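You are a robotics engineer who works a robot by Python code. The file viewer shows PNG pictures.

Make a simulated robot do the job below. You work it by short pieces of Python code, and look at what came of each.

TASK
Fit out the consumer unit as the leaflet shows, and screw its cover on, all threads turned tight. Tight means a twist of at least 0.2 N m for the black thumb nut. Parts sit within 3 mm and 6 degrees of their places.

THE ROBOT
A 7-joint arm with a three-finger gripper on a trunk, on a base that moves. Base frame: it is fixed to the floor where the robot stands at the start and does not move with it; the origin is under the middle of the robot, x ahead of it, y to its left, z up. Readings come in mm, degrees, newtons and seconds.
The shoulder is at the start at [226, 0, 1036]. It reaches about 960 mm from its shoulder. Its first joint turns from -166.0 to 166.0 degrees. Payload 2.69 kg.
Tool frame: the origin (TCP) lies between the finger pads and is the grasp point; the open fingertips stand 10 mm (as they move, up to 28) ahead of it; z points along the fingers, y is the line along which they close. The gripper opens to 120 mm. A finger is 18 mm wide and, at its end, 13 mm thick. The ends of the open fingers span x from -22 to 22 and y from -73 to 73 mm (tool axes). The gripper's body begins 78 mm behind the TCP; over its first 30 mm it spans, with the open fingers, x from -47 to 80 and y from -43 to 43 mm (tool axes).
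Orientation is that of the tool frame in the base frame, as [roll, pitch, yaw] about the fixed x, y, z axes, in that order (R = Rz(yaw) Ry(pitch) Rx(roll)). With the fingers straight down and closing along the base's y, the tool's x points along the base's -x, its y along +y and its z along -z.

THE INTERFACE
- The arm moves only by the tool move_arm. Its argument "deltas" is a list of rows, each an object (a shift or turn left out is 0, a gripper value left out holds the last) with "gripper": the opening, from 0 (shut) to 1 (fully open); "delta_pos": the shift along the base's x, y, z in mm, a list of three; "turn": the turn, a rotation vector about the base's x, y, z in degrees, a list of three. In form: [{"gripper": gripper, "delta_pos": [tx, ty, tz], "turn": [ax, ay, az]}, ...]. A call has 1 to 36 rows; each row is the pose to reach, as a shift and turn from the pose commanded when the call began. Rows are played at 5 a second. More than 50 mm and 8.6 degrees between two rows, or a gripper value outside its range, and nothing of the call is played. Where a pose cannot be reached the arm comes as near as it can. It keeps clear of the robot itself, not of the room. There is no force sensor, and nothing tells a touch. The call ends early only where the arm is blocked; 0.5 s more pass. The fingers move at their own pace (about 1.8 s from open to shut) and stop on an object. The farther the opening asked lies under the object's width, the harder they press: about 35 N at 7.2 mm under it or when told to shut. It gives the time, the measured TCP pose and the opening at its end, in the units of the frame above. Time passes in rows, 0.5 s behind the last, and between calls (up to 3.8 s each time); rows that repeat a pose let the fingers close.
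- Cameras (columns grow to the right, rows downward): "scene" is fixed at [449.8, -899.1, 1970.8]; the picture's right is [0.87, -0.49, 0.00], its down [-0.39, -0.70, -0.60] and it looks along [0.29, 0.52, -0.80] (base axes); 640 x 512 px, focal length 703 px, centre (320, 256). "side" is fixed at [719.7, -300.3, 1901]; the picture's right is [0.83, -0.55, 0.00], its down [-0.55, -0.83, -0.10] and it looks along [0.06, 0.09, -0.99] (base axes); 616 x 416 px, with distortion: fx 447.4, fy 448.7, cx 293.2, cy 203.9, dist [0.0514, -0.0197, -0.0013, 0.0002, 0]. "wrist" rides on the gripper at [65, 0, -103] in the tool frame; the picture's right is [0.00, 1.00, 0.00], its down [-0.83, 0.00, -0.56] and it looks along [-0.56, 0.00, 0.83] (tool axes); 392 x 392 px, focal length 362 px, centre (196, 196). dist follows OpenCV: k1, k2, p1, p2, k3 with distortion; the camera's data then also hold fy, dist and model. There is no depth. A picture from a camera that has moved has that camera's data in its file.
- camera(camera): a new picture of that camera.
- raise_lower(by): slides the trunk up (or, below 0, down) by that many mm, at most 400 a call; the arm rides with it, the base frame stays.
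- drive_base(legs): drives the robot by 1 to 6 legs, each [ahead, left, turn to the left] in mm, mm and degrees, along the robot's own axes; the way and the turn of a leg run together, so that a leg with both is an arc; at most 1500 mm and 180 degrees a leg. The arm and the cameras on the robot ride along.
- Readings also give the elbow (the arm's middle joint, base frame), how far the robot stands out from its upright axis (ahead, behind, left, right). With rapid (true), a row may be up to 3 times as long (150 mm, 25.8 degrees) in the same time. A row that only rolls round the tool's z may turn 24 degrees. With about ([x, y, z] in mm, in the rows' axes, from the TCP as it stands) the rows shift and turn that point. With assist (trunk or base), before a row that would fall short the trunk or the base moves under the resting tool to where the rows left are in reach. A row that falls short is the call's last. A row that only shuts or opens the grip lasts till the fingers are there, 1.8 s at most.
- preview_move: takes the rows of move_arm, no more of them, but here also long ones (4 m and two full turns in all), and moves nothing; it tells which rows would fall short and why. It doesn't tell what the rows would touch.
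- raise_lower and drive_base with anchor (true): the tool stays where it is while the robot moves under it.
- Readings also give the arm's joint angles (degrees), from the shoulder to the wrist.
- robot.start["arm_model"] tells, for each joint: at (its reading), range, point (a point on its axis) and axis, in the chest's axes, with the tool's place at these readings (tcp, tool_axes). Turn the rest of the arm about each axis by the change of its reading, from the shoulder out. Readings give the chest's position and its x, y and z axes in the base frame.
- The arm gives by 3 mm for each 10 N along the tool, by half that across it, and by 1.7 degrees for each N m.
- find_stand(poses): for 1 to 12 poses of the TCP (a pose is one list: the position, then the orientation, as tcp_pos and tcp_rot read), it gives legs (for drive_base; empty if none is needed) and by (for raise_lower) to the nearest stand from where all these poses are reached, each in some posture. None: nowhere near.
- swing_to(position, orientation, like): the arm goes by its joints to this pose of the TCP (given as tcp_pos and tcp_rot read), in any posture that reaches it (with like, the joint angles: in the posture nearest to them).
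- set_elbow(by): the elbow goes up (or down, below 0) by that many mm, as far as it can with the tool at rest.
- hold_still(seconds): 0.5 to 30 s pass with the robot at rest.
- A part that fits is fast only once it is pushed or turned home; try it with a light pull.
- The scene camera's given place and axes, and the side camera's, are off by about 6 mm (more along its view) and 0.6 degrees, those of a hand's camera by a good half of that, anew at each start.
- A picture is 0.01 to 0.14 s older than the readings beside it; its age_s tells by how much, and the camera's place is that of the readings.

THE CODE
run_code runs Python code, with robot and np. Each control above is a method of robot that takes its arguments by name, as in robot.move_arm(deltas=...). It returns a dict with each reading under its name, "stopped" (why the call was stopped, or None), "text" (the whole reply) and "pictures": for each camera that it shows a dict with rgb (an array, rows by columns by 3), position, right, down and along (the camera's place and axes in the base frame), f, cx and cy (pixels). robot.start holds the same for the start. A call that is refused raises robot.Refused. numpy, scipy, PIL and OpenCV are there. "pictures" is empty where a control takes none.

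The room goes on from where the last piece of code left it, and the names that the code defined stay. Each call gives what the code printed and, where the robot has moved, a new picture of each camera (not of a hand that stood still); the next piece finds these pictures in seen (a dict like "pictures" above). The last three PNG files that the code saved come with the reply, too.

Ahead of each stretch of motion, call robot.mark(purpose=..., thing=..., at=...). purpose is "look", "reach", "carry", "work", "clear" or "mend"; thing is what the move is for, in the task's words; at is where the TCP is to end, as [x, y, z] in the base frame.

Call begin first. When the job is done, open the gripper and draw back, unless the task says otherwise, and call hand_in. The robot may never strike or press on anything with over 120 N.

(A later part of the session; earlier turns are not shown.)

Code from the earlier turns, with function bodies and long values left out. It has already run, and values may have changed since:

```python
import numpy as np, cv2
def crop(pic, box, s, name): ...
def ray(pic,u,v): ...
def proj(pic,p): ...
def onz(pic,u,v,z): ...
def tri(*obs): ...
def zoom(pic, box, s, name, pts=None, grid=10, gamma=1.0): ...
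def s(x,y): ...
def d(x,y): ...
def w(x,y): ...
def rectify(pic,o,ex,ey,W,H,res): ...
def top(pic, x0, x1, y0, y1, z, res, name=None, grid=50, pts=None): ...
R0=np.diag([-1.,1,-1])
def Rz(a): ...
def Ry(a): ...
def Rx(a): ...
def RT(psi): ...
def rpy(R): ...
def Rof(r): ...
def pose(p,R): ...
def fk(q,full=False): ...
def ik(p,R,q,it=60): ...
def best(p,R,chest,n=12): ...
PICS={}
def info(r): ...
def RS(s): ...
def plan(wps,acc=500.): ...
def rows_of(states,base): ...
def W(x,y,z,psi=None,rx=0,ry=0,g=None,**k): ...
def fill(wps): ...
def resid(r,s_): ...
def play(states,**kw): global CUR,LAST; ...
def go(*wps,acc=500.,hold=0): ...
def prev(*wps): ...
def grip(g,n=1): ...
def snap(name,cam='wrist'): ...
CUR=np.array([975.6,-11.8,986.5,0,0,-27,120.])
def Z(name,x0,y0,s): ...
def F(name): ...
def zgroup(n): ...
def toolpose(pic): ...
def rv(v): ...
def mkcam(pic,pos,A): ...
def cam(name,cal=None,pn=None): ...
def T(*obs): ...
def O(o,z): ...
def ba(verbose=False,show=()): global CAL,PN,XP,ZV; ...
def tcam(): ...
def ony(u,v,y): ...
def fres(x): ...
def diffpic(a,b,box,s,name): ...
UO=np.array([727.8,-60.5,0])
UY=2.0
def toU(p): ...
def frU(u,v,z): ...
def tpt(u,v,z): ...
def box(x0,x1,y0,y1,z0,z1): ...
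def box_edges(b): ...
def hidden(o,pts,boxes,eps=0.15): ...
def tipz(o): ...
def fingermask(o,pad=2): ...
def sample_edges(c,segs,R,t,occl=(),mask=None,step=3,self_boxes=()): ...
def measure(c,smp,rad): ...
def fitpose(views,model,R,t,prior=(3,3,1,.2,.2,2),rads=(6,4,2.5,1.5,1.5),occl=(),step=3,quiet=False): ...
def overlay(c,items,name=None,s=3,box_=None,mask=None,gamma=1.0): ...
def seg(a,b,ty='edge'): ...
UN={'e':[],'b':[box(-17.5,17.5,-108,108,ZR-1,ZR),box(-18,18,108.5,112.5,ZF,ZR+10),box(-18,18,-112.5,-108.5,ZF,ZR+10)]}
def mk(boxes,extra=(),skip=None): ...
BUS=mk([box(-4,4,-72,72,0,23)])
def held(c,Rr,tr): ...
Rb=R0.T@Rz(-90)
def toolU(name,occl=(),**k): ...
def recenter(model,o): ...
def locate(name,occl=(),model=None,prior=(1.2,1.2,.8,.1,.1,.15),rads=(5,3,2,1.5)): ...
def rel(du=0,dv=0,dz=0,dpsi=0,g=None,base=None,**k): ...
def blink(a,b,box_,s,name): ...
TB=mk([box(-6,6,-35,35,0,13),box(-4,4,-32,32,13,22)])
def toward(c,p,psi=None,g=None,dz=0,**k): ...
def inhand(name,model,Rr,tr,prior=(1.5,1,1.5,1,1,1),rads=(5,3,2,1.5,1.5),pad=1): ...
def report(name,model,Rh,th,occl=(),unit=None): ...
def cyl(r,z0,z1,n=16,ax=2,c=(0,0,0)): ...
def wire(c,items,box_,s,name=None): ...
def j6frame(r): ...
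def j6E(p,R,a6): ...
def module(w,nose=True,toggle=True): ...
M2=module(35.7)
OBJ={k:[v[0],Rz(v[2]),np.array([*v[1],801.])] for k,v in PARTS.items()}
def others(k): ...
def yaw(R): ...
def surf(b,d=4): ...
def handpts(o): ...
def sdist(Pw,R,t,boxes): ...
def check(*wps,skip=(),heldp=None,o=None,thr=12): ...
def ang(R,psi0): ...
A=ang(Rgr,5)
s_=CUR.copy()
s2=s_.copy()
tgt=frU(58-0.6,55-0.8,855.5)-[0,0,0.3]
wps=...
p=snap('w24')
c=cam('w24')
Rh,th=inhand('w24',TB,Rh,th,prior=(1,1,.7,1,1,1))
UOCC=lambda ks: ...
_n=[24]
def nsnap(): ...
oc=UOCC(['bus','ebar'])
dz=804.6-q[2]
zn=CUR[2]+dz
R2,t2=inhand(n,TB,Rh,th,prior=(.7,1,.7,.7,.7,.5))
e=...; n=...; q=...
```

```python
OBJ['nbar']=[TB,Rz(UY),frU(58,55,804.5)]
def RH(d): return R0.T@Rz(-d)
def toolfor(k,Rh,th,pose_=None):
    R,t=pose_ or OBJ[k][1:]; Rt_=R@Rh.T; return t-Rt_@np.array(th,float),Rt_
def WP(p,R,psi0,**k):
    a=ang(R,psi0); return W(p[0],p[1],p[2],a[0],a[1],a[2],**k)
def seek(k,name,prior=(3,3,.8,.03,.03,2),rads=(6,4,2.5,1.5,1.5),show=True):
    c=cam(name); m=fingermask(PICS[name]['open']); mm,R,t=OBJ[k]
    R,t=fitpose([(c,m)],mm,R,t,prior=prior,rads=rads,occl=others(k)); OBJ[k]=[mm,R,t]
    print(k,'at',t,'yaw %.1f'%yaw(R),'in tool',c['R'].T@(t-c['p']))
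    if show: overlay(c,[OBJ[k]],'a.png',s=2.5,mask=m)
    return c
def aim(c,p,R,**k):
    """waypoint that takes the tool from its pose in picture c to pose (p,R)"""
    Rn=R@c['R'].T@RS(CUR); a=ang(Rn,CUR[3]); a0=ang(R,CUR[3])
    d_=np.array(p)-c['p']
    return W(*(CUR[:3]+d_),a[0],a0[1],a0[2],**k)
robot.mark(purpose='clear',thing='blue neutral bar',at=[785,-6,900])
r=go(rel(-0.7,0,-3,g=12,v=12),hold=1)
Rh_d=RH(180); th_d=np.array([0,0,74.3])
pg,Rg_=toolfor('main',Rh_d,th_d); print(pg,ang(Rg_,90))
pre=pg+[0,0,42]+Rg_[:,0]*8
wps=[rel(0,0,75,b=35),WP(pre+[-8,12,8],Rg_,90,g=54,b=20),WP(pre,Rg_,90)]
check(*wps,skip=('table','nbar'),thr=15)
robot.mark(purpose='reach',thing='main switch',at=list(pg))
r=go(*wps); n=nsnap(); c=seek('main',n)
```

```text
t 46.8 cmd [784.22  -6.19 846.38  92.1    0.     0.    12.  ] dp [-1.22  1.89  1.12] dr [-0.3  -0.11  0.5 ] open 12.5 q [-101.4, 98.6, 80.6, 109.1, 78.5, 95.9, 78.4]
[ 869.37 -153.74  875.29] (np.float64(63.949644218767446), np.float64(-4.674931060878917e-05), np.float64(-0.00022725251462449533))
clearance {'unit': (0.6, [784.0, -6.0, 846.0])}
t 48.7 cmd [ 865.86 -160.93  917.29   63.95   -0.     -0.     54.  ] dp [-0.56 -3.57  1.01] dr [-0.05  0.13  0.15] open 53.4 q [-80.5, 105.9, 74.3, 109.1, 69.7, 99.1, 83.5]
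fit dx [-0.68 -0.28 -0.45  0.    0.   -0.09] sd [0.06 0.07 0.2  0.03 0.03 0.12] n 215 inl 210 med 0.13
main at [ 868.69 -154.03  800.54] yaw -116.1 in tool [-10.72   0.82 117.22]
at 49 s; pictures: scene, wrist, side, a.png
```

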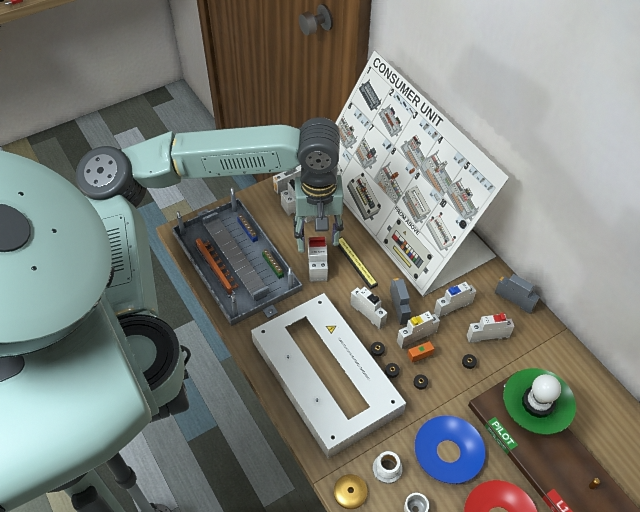

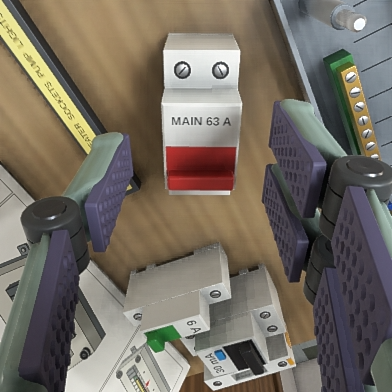

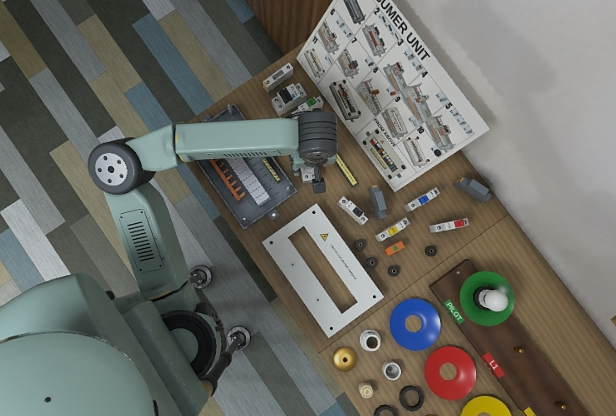

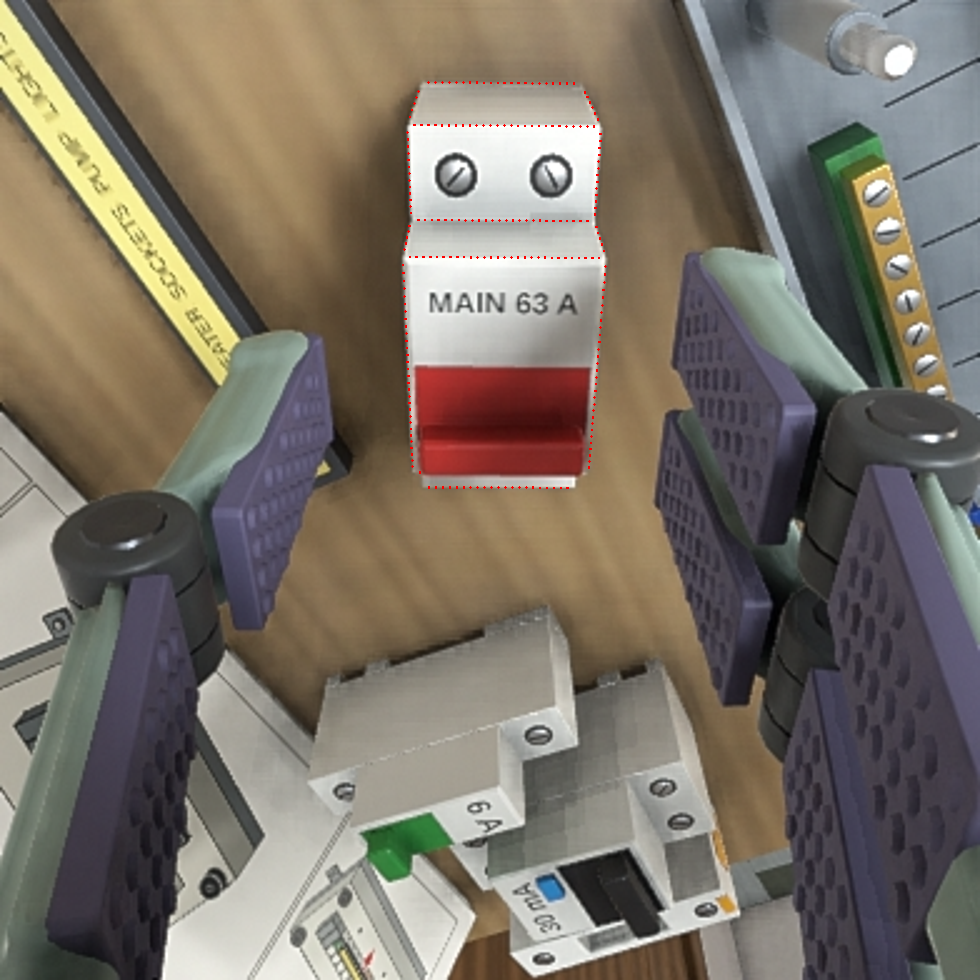

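```python
def descend(k,c,Rh_d,th_d,up=16,g=None,v=60):
    pg,Rg_=toolfor(k,Rh_d,th_d)
    go(aim(c,pg-Rg_[:,2]*up,Rg_,b=10,g=g,v=150),aim(c,pg,Rg_,v=v))
    n=nsnap(); c=seek(k,n,prior=(2,2,.8,.05,.05,1),rads=(5,3,2,1.5))
    R,t=OBJ[k][1:]; err=c['R'].T@(t-c['p'])-th_d; print('grasp error',err)
    return c,err,(c['R'].T@R,c['R'].T@(t-c['p']))
def close(k,h0,g=0,prior=(1,1.5,1,1,1,1.5)):
    grip(g); n=nsnap(); Rh,th=inhand(n,OBJ[k][0],h0[0],h0[1],prior=prior)
    c=tcam(); c['rgb']=PICS[n]['rgb']; overlay(c,[(OBJ[k][0],Rh,th)],'a.png',s=2.5,mask=fingermask(PICS[n]['open'],0))
    return Rh,th
c,err,h0=descend('main',c,Rh_d,th_d)
assert np.abs(err).max()<2.5
Rh,th=close('main',h0)
```

```text
t 49.7 cmd [ 869.61 -150.92  874.37   63.53    0.      0.     54.  ] dp [-0.41  1.12  1.33] dr [-0.14 -0.05  0.27] open 53.4 q [-81.5, 102.4, 78.3, 110.2, 74.1, 96.4, 85.5]
fit dx [ 0.98 -0.48 -0.37  0.03 -0.   -0.  ] sd [0.05 0.05 0.14 0.04 0.05 0.07] n 262 inl 262 med 0.13
main at [ 869.67 -154.51  800.17] yaw -116.1 in tool [ 4.32 -2.77 75.18]
grasp error [ 4.32 -2.77  0.88]
Traceback (most recent call last):
  File "code51", line 13, in <module>
    assert np.abs(err).max()<2.5
           ^^^^^^^^^^^^^^^^^^^^^
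AssertionError
at 50 s; pictures: scene, wrist, side, a.png
```

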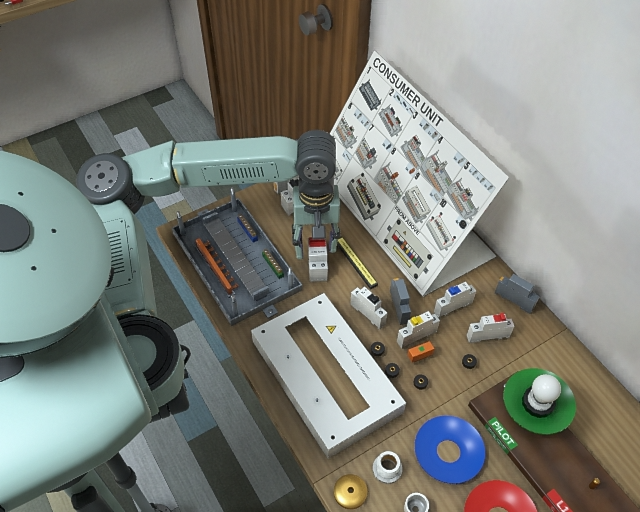

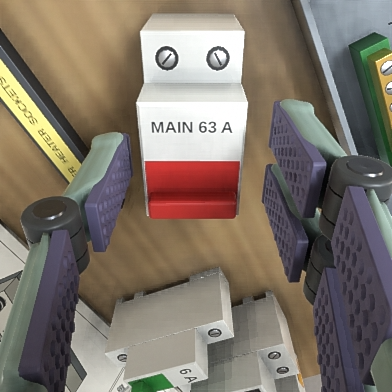

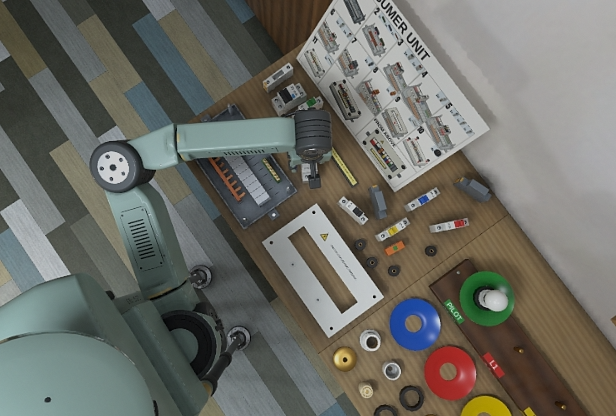

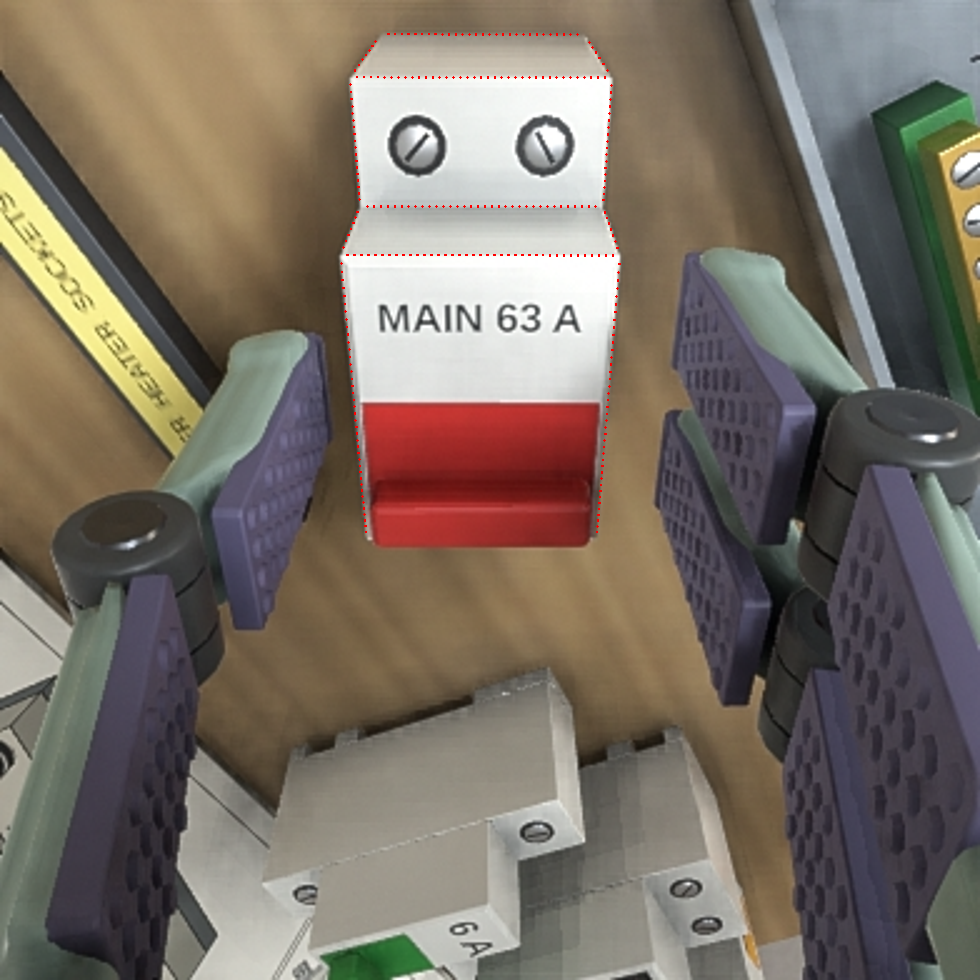

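```python
def nudge_close(k,c,Rh_d,th_d,g=0,gmid=None,prior=(1.2,1.5,1,1,1,1.5)):
    pg,Rg_=toolfor(k,Rh_d,th_d); w_=fill([aim(c,pg,Rg_)])[0]['s']; d_=np.linalg.norm(w_[:3]-CUR[:3])
    if d_>1.2:
        s1=w_.copy(); s1[6]=CUR[6] if gmid is None else gmid; s2=w_.copy(); s2[6]=g
        play([s1,s2]); t0=np.array(th_d,float)
    else:
        grip(g); t0=c['R'].T@(OBJ[k][2]-c['p']); t0[1]=0
    n=nsnap(); t0[1]=-0.4
    Rh,th=inhand(n,OBJ[k][0],Rh_d,t0,prior=prior)
    c=tcam(); c['rgb']=PICS[n]['rgb']; overlay(c,[(OBJ[k][0],Rh,th)],'a.png',s=2.5,mask=fingermask(PICS[n]['open'],0))
    return Rh,th
Rh,th=nudge_close('main',c,Rh_d,th_d,gmid=48)
```

```text
t 50.8 cmd [ 870.18 -156.21  873.49   63.48    0.03   -0.      0.  ] dp [-0.28  1.41  0.91] dr [-0.03  0.    0.32] open 36.0 q [-81.0, 102.5, 78.5, 110.5, 74.1, 96.2, 84.7]
fit dx [-0.55  0.   -0.66  0.07 -0.38  0.13] sd [0.07 0.2  0.29 0.22 0.1  0.15] n 185 inl 174 med 0.21
in hand [-0.55 -0.4  73.64] [ 0.07 -0.38  0.13]
at 51 s; pictures: scene, wrist, side, a.png
```

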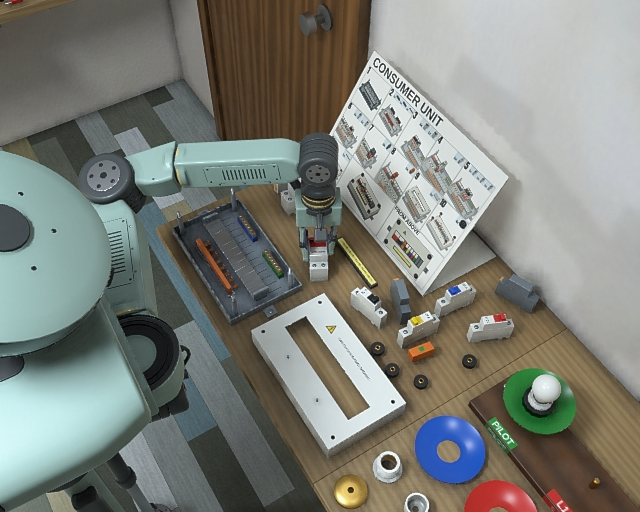

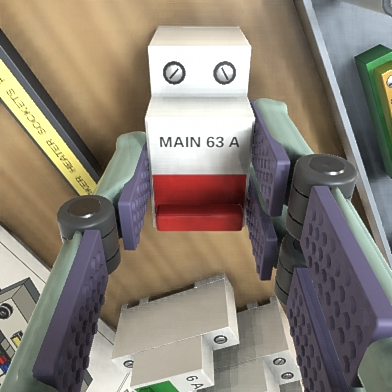

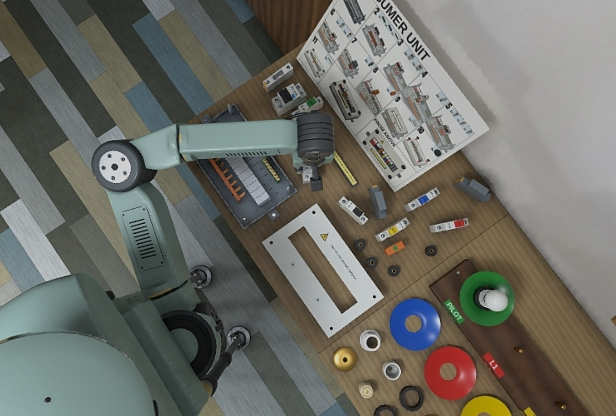

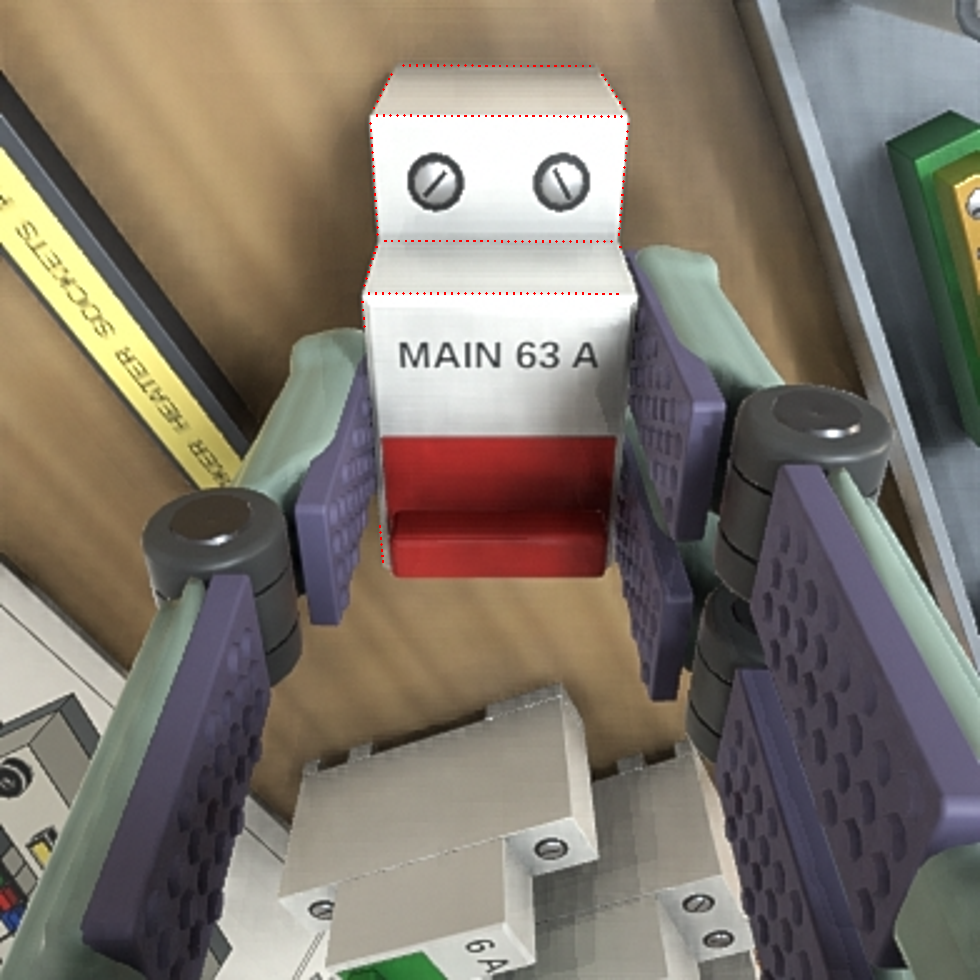

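```python
INST={'ebar':(TB,np.array([58,-55,804.5])),'nbar':(TB,np.array([58,55,804.5])),'bus':(BUS,np.array([-47.6,0,805.]))}
def unitmodel():
    e=list(UN['e']); b=list(UN['b'])
    for k,(m,t) in INST.items():
        b+=[x+t for x in m['b']]
        if k!='bus': e+=[(a+t,c_+t,ty) for a,c_,ty in m['e']]
    return {'e':e,'b':b}
def rep(k,Rh,th,show=True,refit=None):
    n=nsnap(); m=OBJ[k][0]
    if refit: Rh,th=inhand(n,m,Rh,th,prior=refit)
    um=unitmodel(); q,e=report(n,m,Rh,th,unit=um)
    if show:
        c=cam(n); R,t=locate_last
        overlay(c,[(um,R,t),(m,*held(c,Rh,th))],'a.png',s=3,mask=fingermask(PICS[n]['open'],0))
    return q,e,Rh,th
_loc=locate
def locate(*a,**k):
    global locate_last
    locate_last=_loc(*a,**k); return locate_last
def slotpose(u,v,z,Rh,th):
    return toolfor(None,Rh,th,(Rz(UY),frU(u,v,z)))
OFF=np.array([-0.5,1.0,0.0])
ph,Rt_=slotpose(0,88.5,837,Rh,th); ph=ph-OFF
A_=ang(Rt_,180); print(ph,A_)
wps=[rel(0,0,48,b=25,v=150),W(ph[0],ph[1],ph[2]+18,A_[0],0,0,b=15),W(*ph,A_[0],0,0,v=80)]
check(*wps,skip=('table','main'),heldp=(M2,Rh,th),o=36,thr=15); prev(*wps)
robot.mark(purpose='carry',thing='main switch',at=list(slotpose(0,90,816.3,Rh,th)[0]))
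r=go(*wps)
q,e,Rh,th=rep('main',Rh,th,refit=(.7,.7,.7,.5,.5,.5))
```

```text
[725.29  26.65 910.64] (np.float64(182.12788239382883), np.float64(-0.05858647302444858), np.float64(-0.37945129662926097))
clearance {'unit': (9.4, [725.0, 27.0, 911.0]), 'bus': (9.9, [725.0, 27.0, 911.0])}
18 rows; every row is in reach
t 54.9 cmd [725.29  26.65 910.64 182.13   0.     0.     0.  ] dp [-1.59  0.65 -1.24] dr [ 0.01 -0.2   0.37] open 36.0 q [-111.8, 108.0, 77.3, 108.2, 68.8, 95.6, -2.0]
fit dx [ 0.13  0.01  0.77 -0.05  0.56 -0.11] sd [0.06 0.19 0.26 0.2  0.09 0.13] n 173 inl 166 med 0.13
in hand [-0.41 -0.39 74.4 ] [-0.05  0.56 -0.11]
fit dx [-0.47 -0.14  0.79  0.02 -0.02  0.  ] sd [0.19 0.19 0.18 0.09 0.1  0.1 ] n 160 inl 160 med 0.09
tool in unit [ -1.87  88.1  908.18] psi,ry,rx [-179.4     0.2     0.03] | reading [ -2.34  87.98 908.97]
PART in unit [ -2.03  88.45 833.77] yaw,ry,rx [ 0.59 -0.38 -0.01]
at 55 s; pictures: scene, wrist, side, a.png
```

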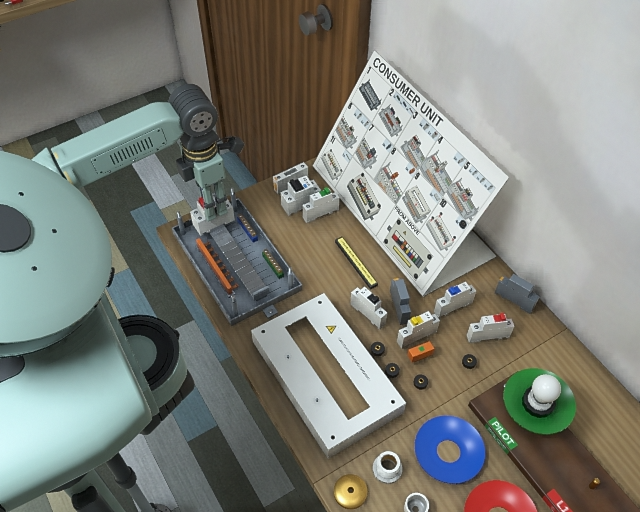

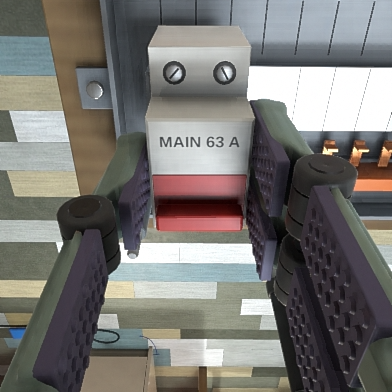

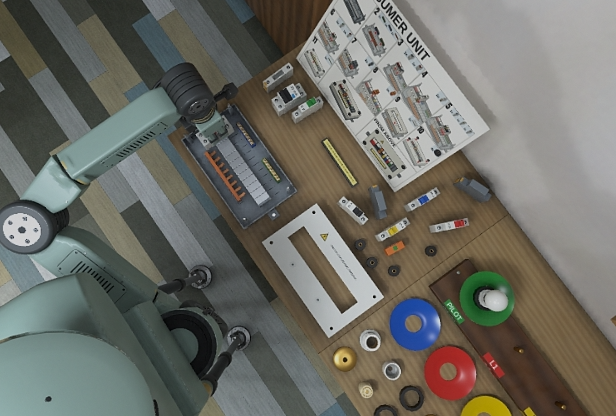

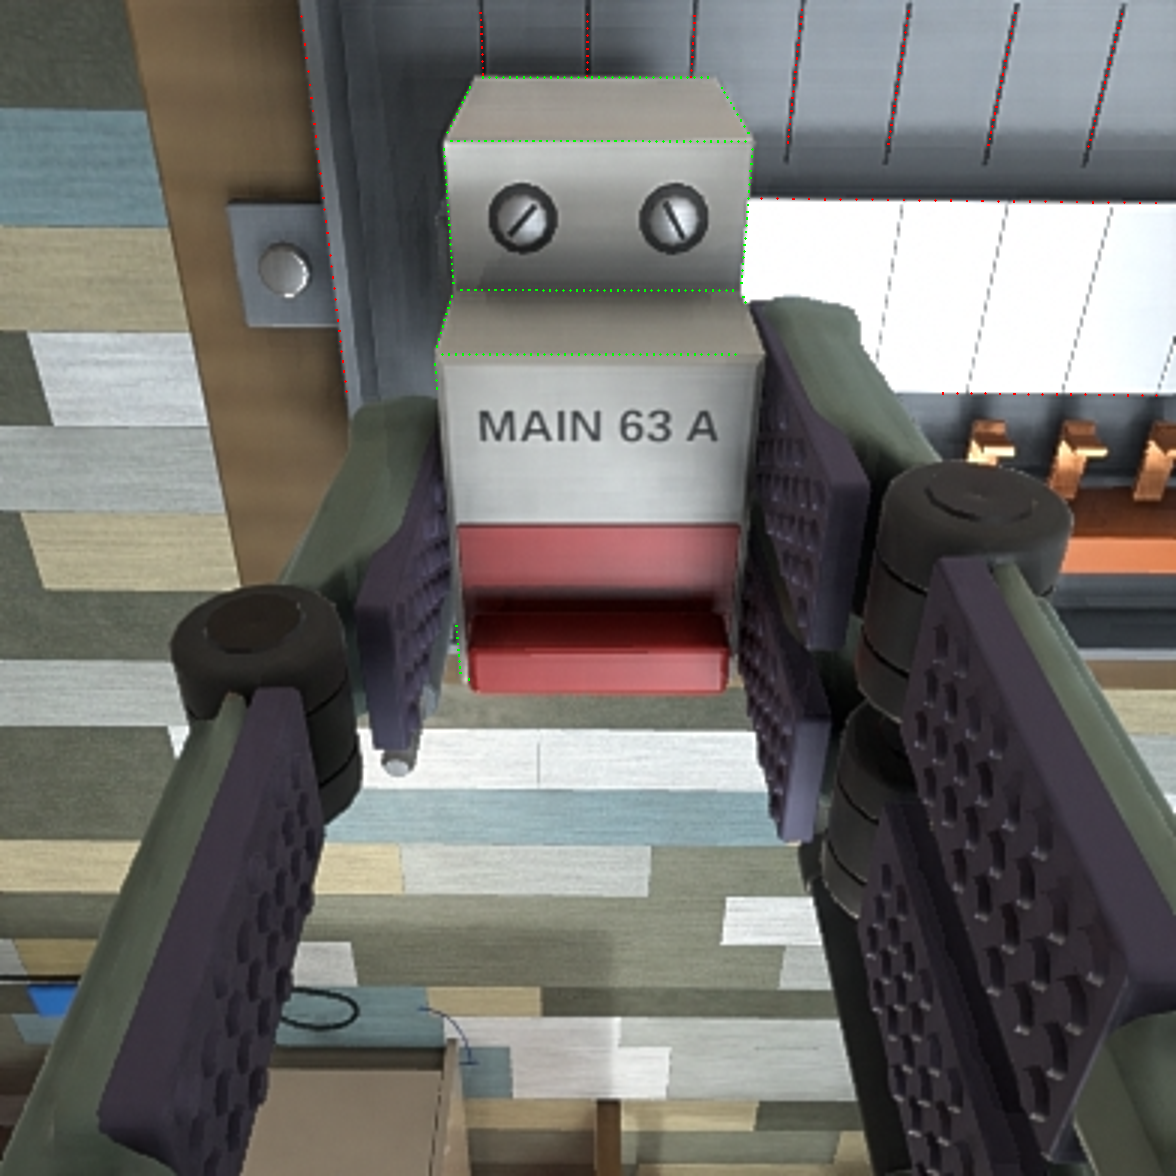

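```python
r=go(rel(0-q[0],89.5-q[1],-4,-e[0],v=25,b=3),rel(0-q[0],89.5-q[1],822.3-q[2],-e[0],v=25))
q,e,Rh,th=rep('main',Rh,th)
```

```text
t 55.8 cmd [727.28  27.77 899.17 181.54   0.     0.     0.  ] dp [-0.38  1.73 -0.37] dr [-0.3  -0.11  0.46] open 36.0 q [-111.2, 107.3, 78.4, 108.0, 69.8, 94.9, -1.4]
fit dx [-0.19  0.24  0.59  0.02 -0.02  0.07] sd [0.18 0.17 0.17 0.09 0.1  0.1 ] n 149 inl 148 med 0.08
tool in unit [  1.96  90.14 897.91] psi,ry,rx [179.98   0.17   0.27] | reading [  1.78  90.38 898.5 ]
PART in unit [  1.76  90.17 823.5 ] yaw,ry,rx [-0.03 -0.35 -0.25]
at 56 s; pictures: scene, wrist, side, a.png
```

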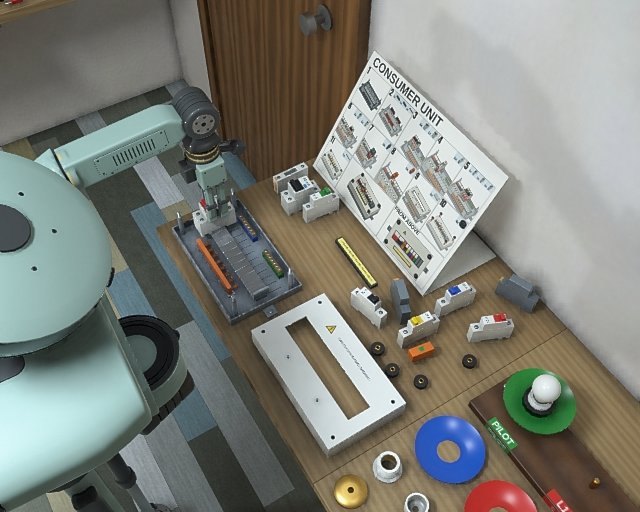

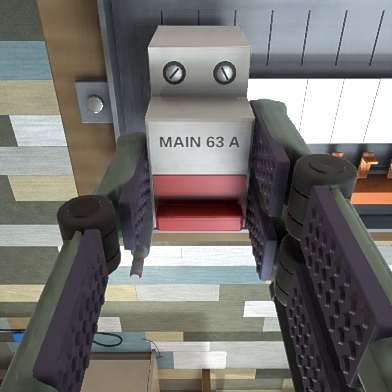

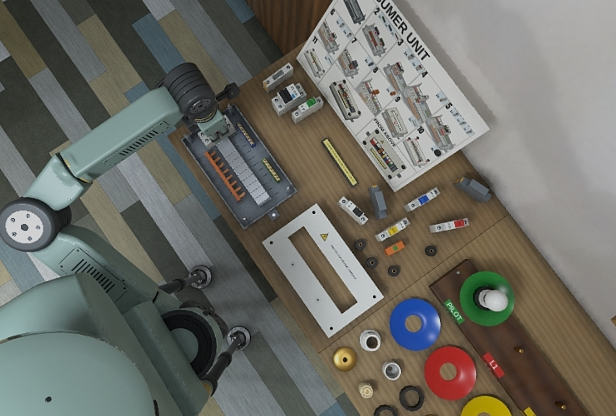

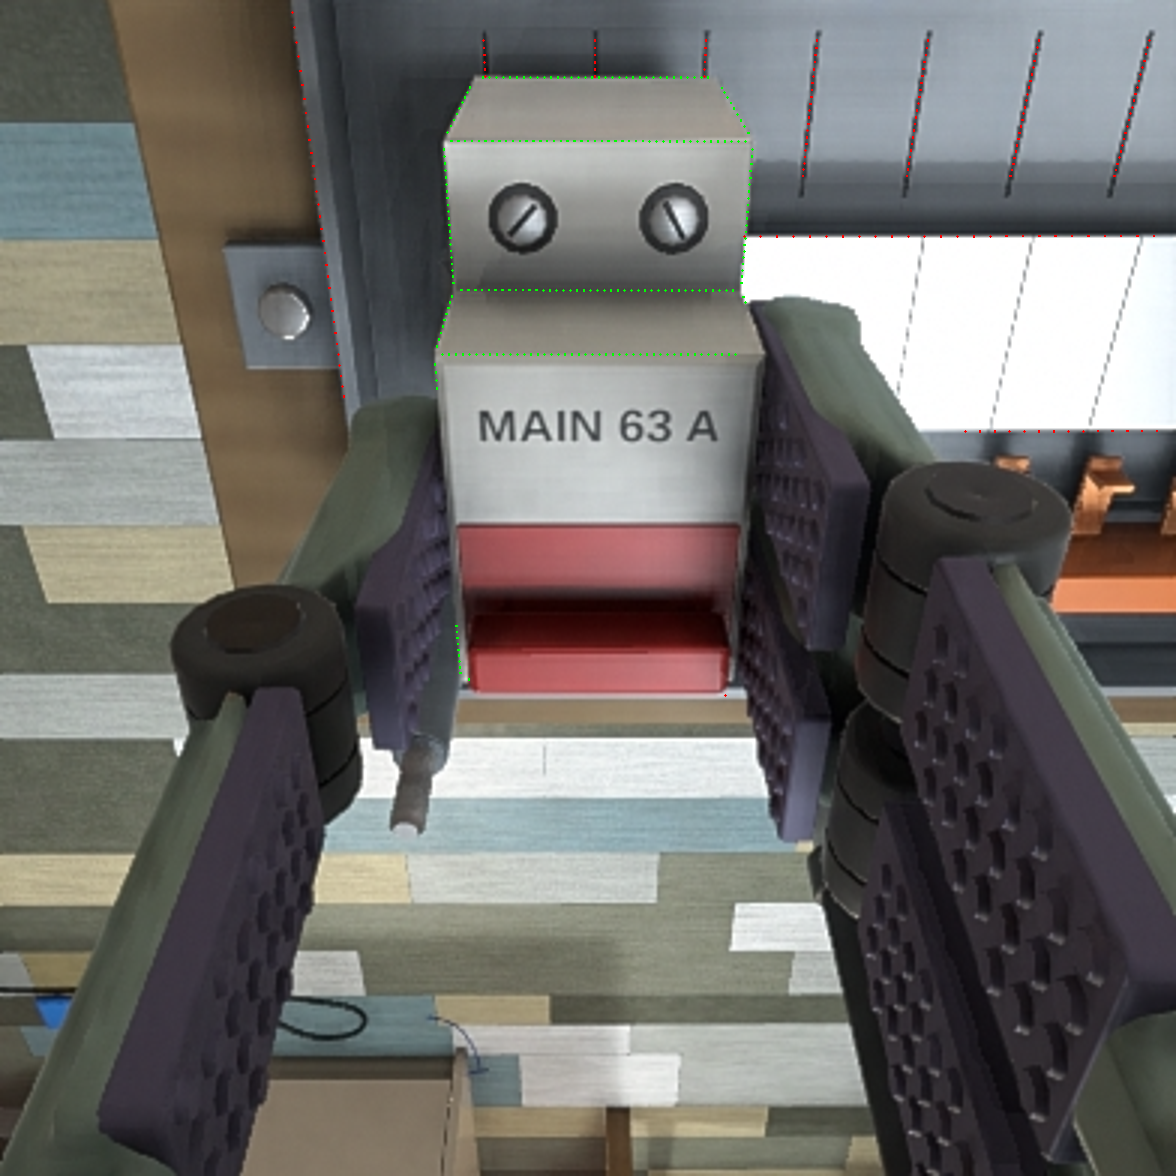

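```python
robot.mark(purpose='work',thing='main switch',at=list(slotpose(0,90,816.3,Rh,th)[0]))
dz=816.3-q[2]; zn=CUR[2]+dz
r=go(rel(-q[0]*0.85,89.9-q[1],-2,v=12,b=1),rel(-q[0]*0.85,89.9-q[1],dz-7,v=15))
q,e,R2,t2=rep('main',Rh,th,refit=(.7,.7,1,.7,.7,.5))
```

```text
t 57.2 cmd [725.8   27.44 884.97 181.54   0.     0.     0.  ] dp [-2.4   2.26  3.33] dr [-0.2  -0.01  0.46] open 36.0 q [-111.4, 106.5, 79.4, 109.0, 70.8, 94.2, -1.8]
fit dx [-0.04  0.02  0.04 -0.08 -0.04  0.06] sd [0.06 0.21 0.28 0.22 0.09 0.14] n 177 inl 159 med 0.16
in hand [-0.45 -0.37 74.44] [-0.08 -0.04  0.06]
fit dx [-0.95  0.9   0.67  0.04  0.03  0.08] sd [0.16 0.15 0.15 0.09 0.09 0.09] n 163 inl 146 med 0.10
tool in unit [ -0.29  89.71 887.29] psi,ry,rx [179.99   0.06   0.17] | reading [ -1.2   90.64 887.96]
PART in unit [ -0.66  89.86 812.85] yaw,ry,rx [-0.08 -0.2  -0.21]
at 57 s; pictures: scene, wrist, side, a.png
```

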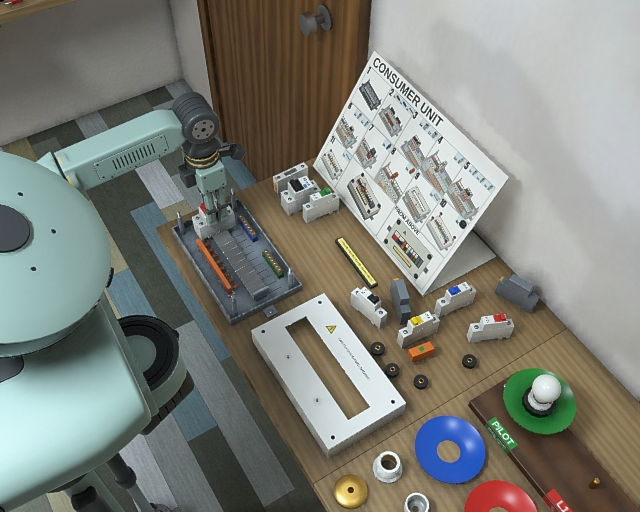

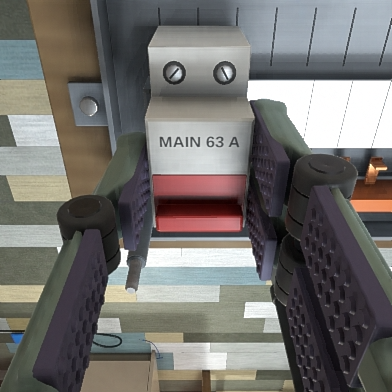

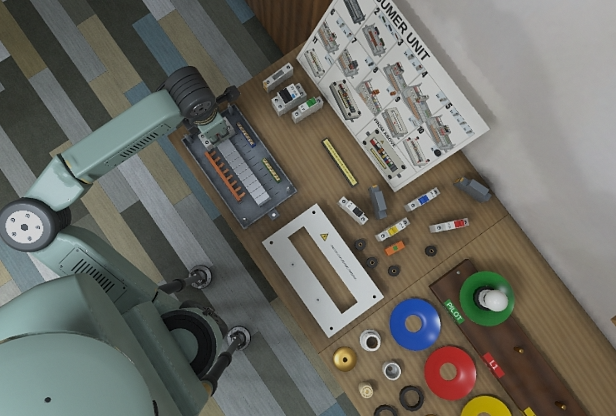

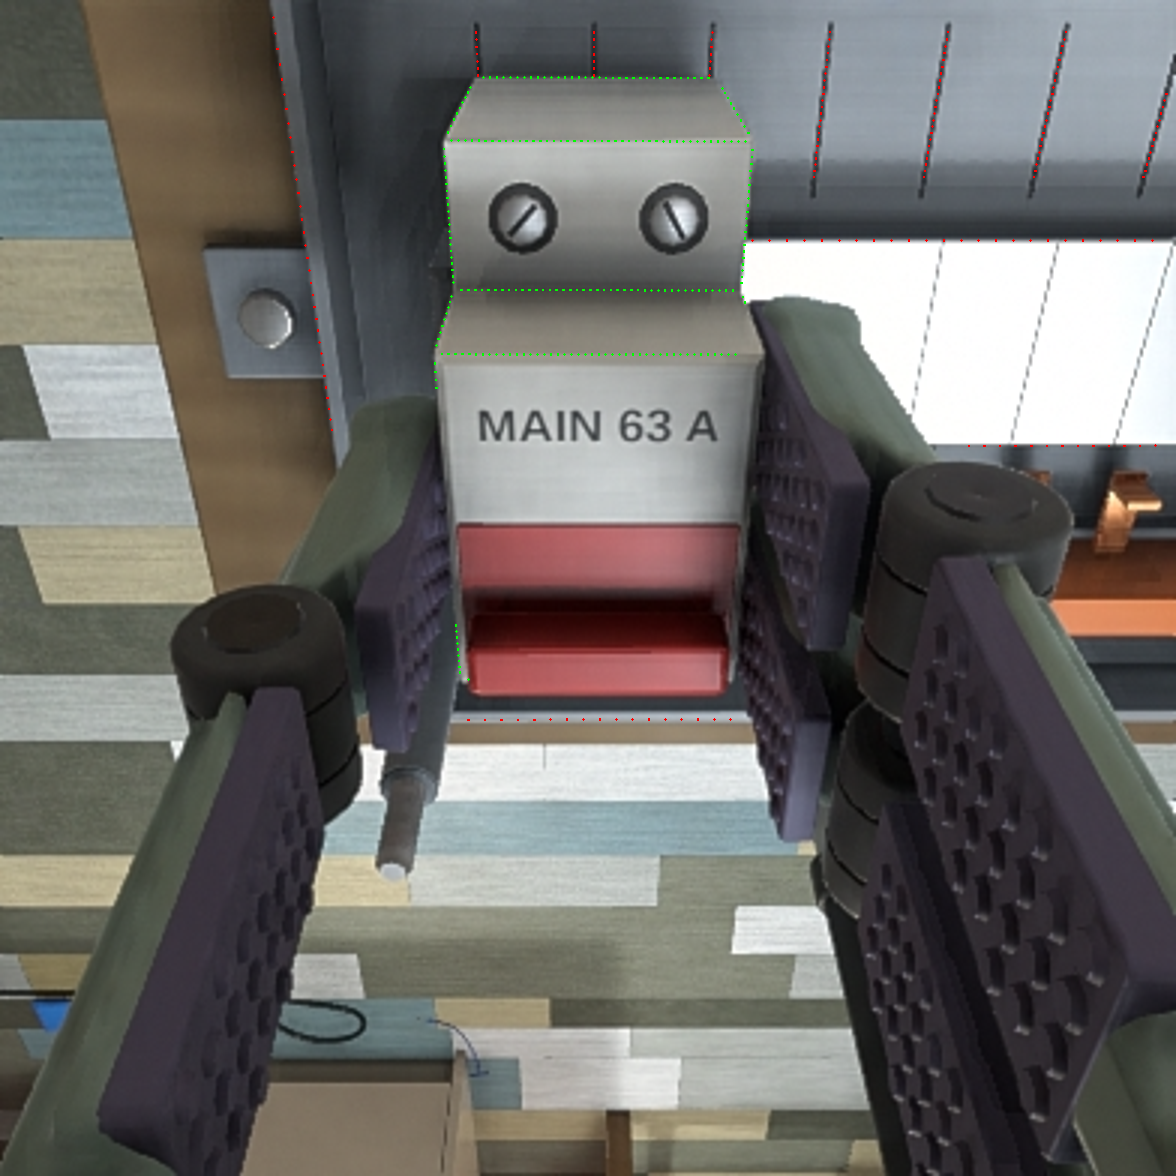

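```python
r=go(rel(0.2,0,-5.5,v=15))
q,e,R2,t2=rep('main',R2,t2,show=False,refit=(.7,.7,1,.7,.7,.5))
zs=q[2]; zn=zn+(zs-816.3)
r=go(rel(0,0,zn+3.5-CUR[2],v=30))
q,e,R2,t2=rep('main',R2,t2,show=False)
PICS['S2']=robot.camera(camera='scene')['pictures']['scene']
overlay(cam('S2'),[(unitmodel(),Rz(UY),UO),(M2,Rz(UY),frU(0,90,zs))],'a.png',s=9,box_=(170,170,280,280))
```

```text
t 57.8 cmd [726.    27.45 879.47 181.54   0.     0.     0.  ] dp [-2.5   2.25  8.83] dr [-0.2  -0.01  0.46] open 36.0 q [-111.3, 106.5, 79.5, 109.0, 70.9, 94.2, -1.8]
fit dx [-0.01 -0.02  0.09  0.    0.02  0.02] sd [0.06 0.21 0.28 0.22 0.09 0.14] n 172 inl 159 med 0.15
in hand [-0.46 -0.39 74.54] [0.   0.02 0.02]
fit dx [-0.88  0.87  0.67  0.04  0.02  0.08] sd [0.16 0.15 0.15 0.09 0.09 0.09] n 163 inl 146 med 0.10
tool in unit [ -0.31  89.71 887.3 ] psi,ry,rx [179.98   0.05   0.16] | reading [ -1.16  90.61 887.96]
PART in unit [ -0.71  89.89 812.76] yaw,ry,rx [-0.11 -0.2  -0.2 ]
t 58.6 cmd [726.    27.45 891.92 181.54   0.     0.     0.  ] dp [-2.5   2.25 -3.62] dr [-0.2  -0.01  0.46] open 36.0 q [-111.5, 106.6, 79.3, 109.1, 70.7, 94.2, -1.8]
fit dx [-0.85  0.85  0.66  0.04  0.01  0.08] sd [0.16 0.15 0.15 0.09 0.09 0.09] n 163 inl 146 med 0.09
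tool in unit [ -0.35  89.72 887.31] psi,ry,rx [179.98   0.03   0.17] | reading [ -1.17  90.6  887.97]
PART in unit [ -0.77  89.89 812.77] yaw,ry,rx [-0.11 -0.19 -0.21]
at 59 s; pictures: scene, wrist, side, a.png
```

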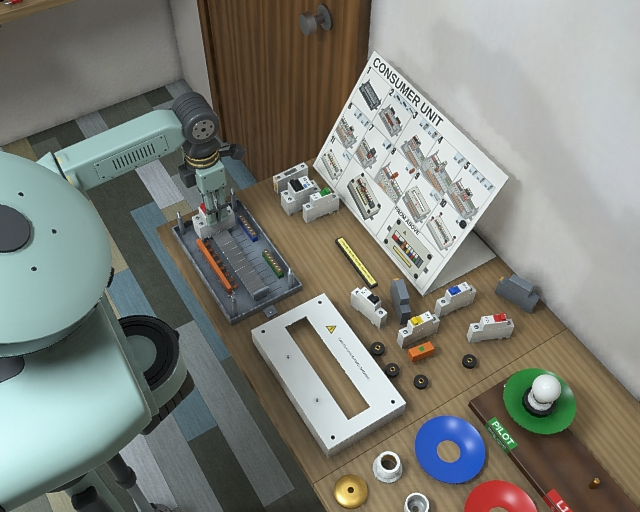

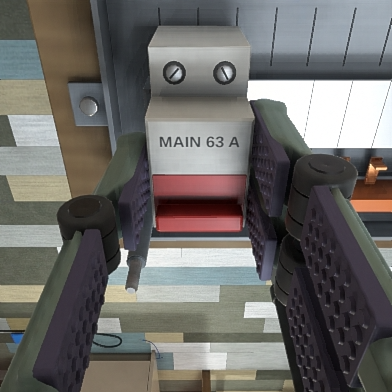

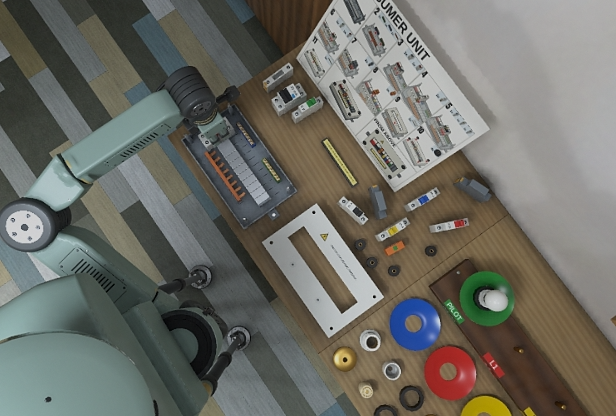

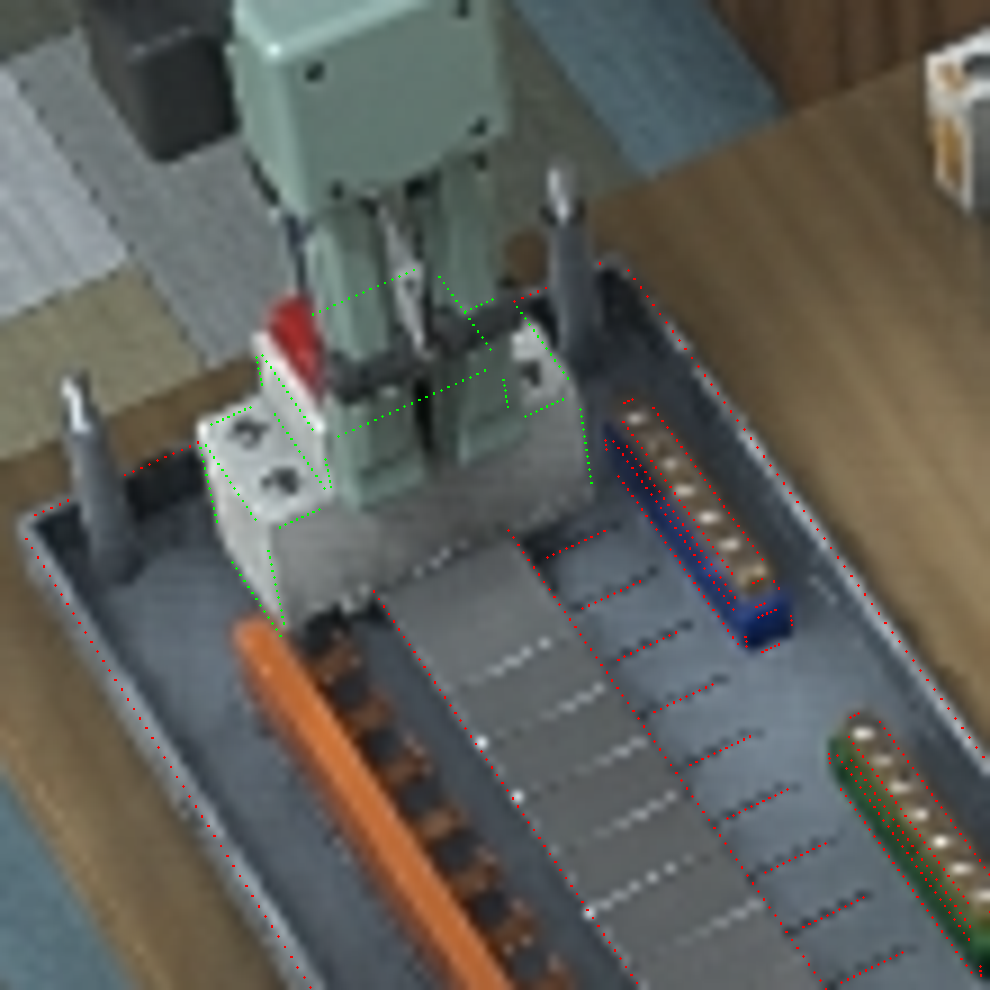

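```python
ZS=812.8
def installed(k,u,v,z):
    OBJ[k]=[OBJ[k][0],Rz(UY),frU(u,v,z)]; INST[k]=(OBJ[k][0],np.array([u,v,z],float))
installed('main',0,90,ZS)
robot.mark(purpose='clear',thing='main switch',at=[726,27,930])
r=go(rel(0,0,-3,g=48,v=12),hold=1)
Rh_d=RH(90); th_d=np.array([-5.5,0,74.3])
pg,Rg_=toolfor('rcd',Rh_d,th_d); print(pg,ang(Rg_,90))
pre=pg+[0,0,34]-OFF
wps=[rel(0,0,45,b=25),WP(pre+[0,0,22],Rg_,90,g=62,b=18),WP(pre,Rg_,90,v=80)]
check(*wps,skip=('table',),thr=15)
robot.mark(purpose='reach',thing='RCD',at=list(pg))
r=go(*wps); n=nsnap(); c=seek('rcd',n)
```

```text
t 59.4 cmd [726.    27.45 888.92 181.54   0.     0.    48.  ] dp [-2.3   2.25 -0.72] dr [-0.2  -0.01  0.46] open 48.0 q [-111.5, 106.6, 79.3, 109.1, 70.7, 94.1, -1.8]
[920.44   3.21 875.3 ] (np.float64(88.12488680191845), np.float64(0.00010082595641424133), np.float64(-0.00014468891927282303))
clearance {'main': (4.0, [726.0, 27.0, 889.0]), 'rcd': (14.8, [921.0, 2.0, 909.0])}
t 62.9 cmd [920.94   2.21 909.3   88.12   0.    -0.    62.  ] dp [-0.64  2.29 -0.4 ] dr [-0.2   0.11  0.17] open 61.1 q [-77.6, 103.3, 80.4, 79.6, 78.3, 101.7, 87.4]
fit dx [ 0.03  0.19 -0.69 -0.    0.    0.31] sd [0.05 0.08 0.2  0.03 0.03 0.09] n 209 inl 174 med 0.19
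rcd at [920.65   8.9  800.3 ] yaw -1.6 in tool [ -4.08   0.08 107.86]
at 63 s; pictures: scene, wrist, side, a.png
```

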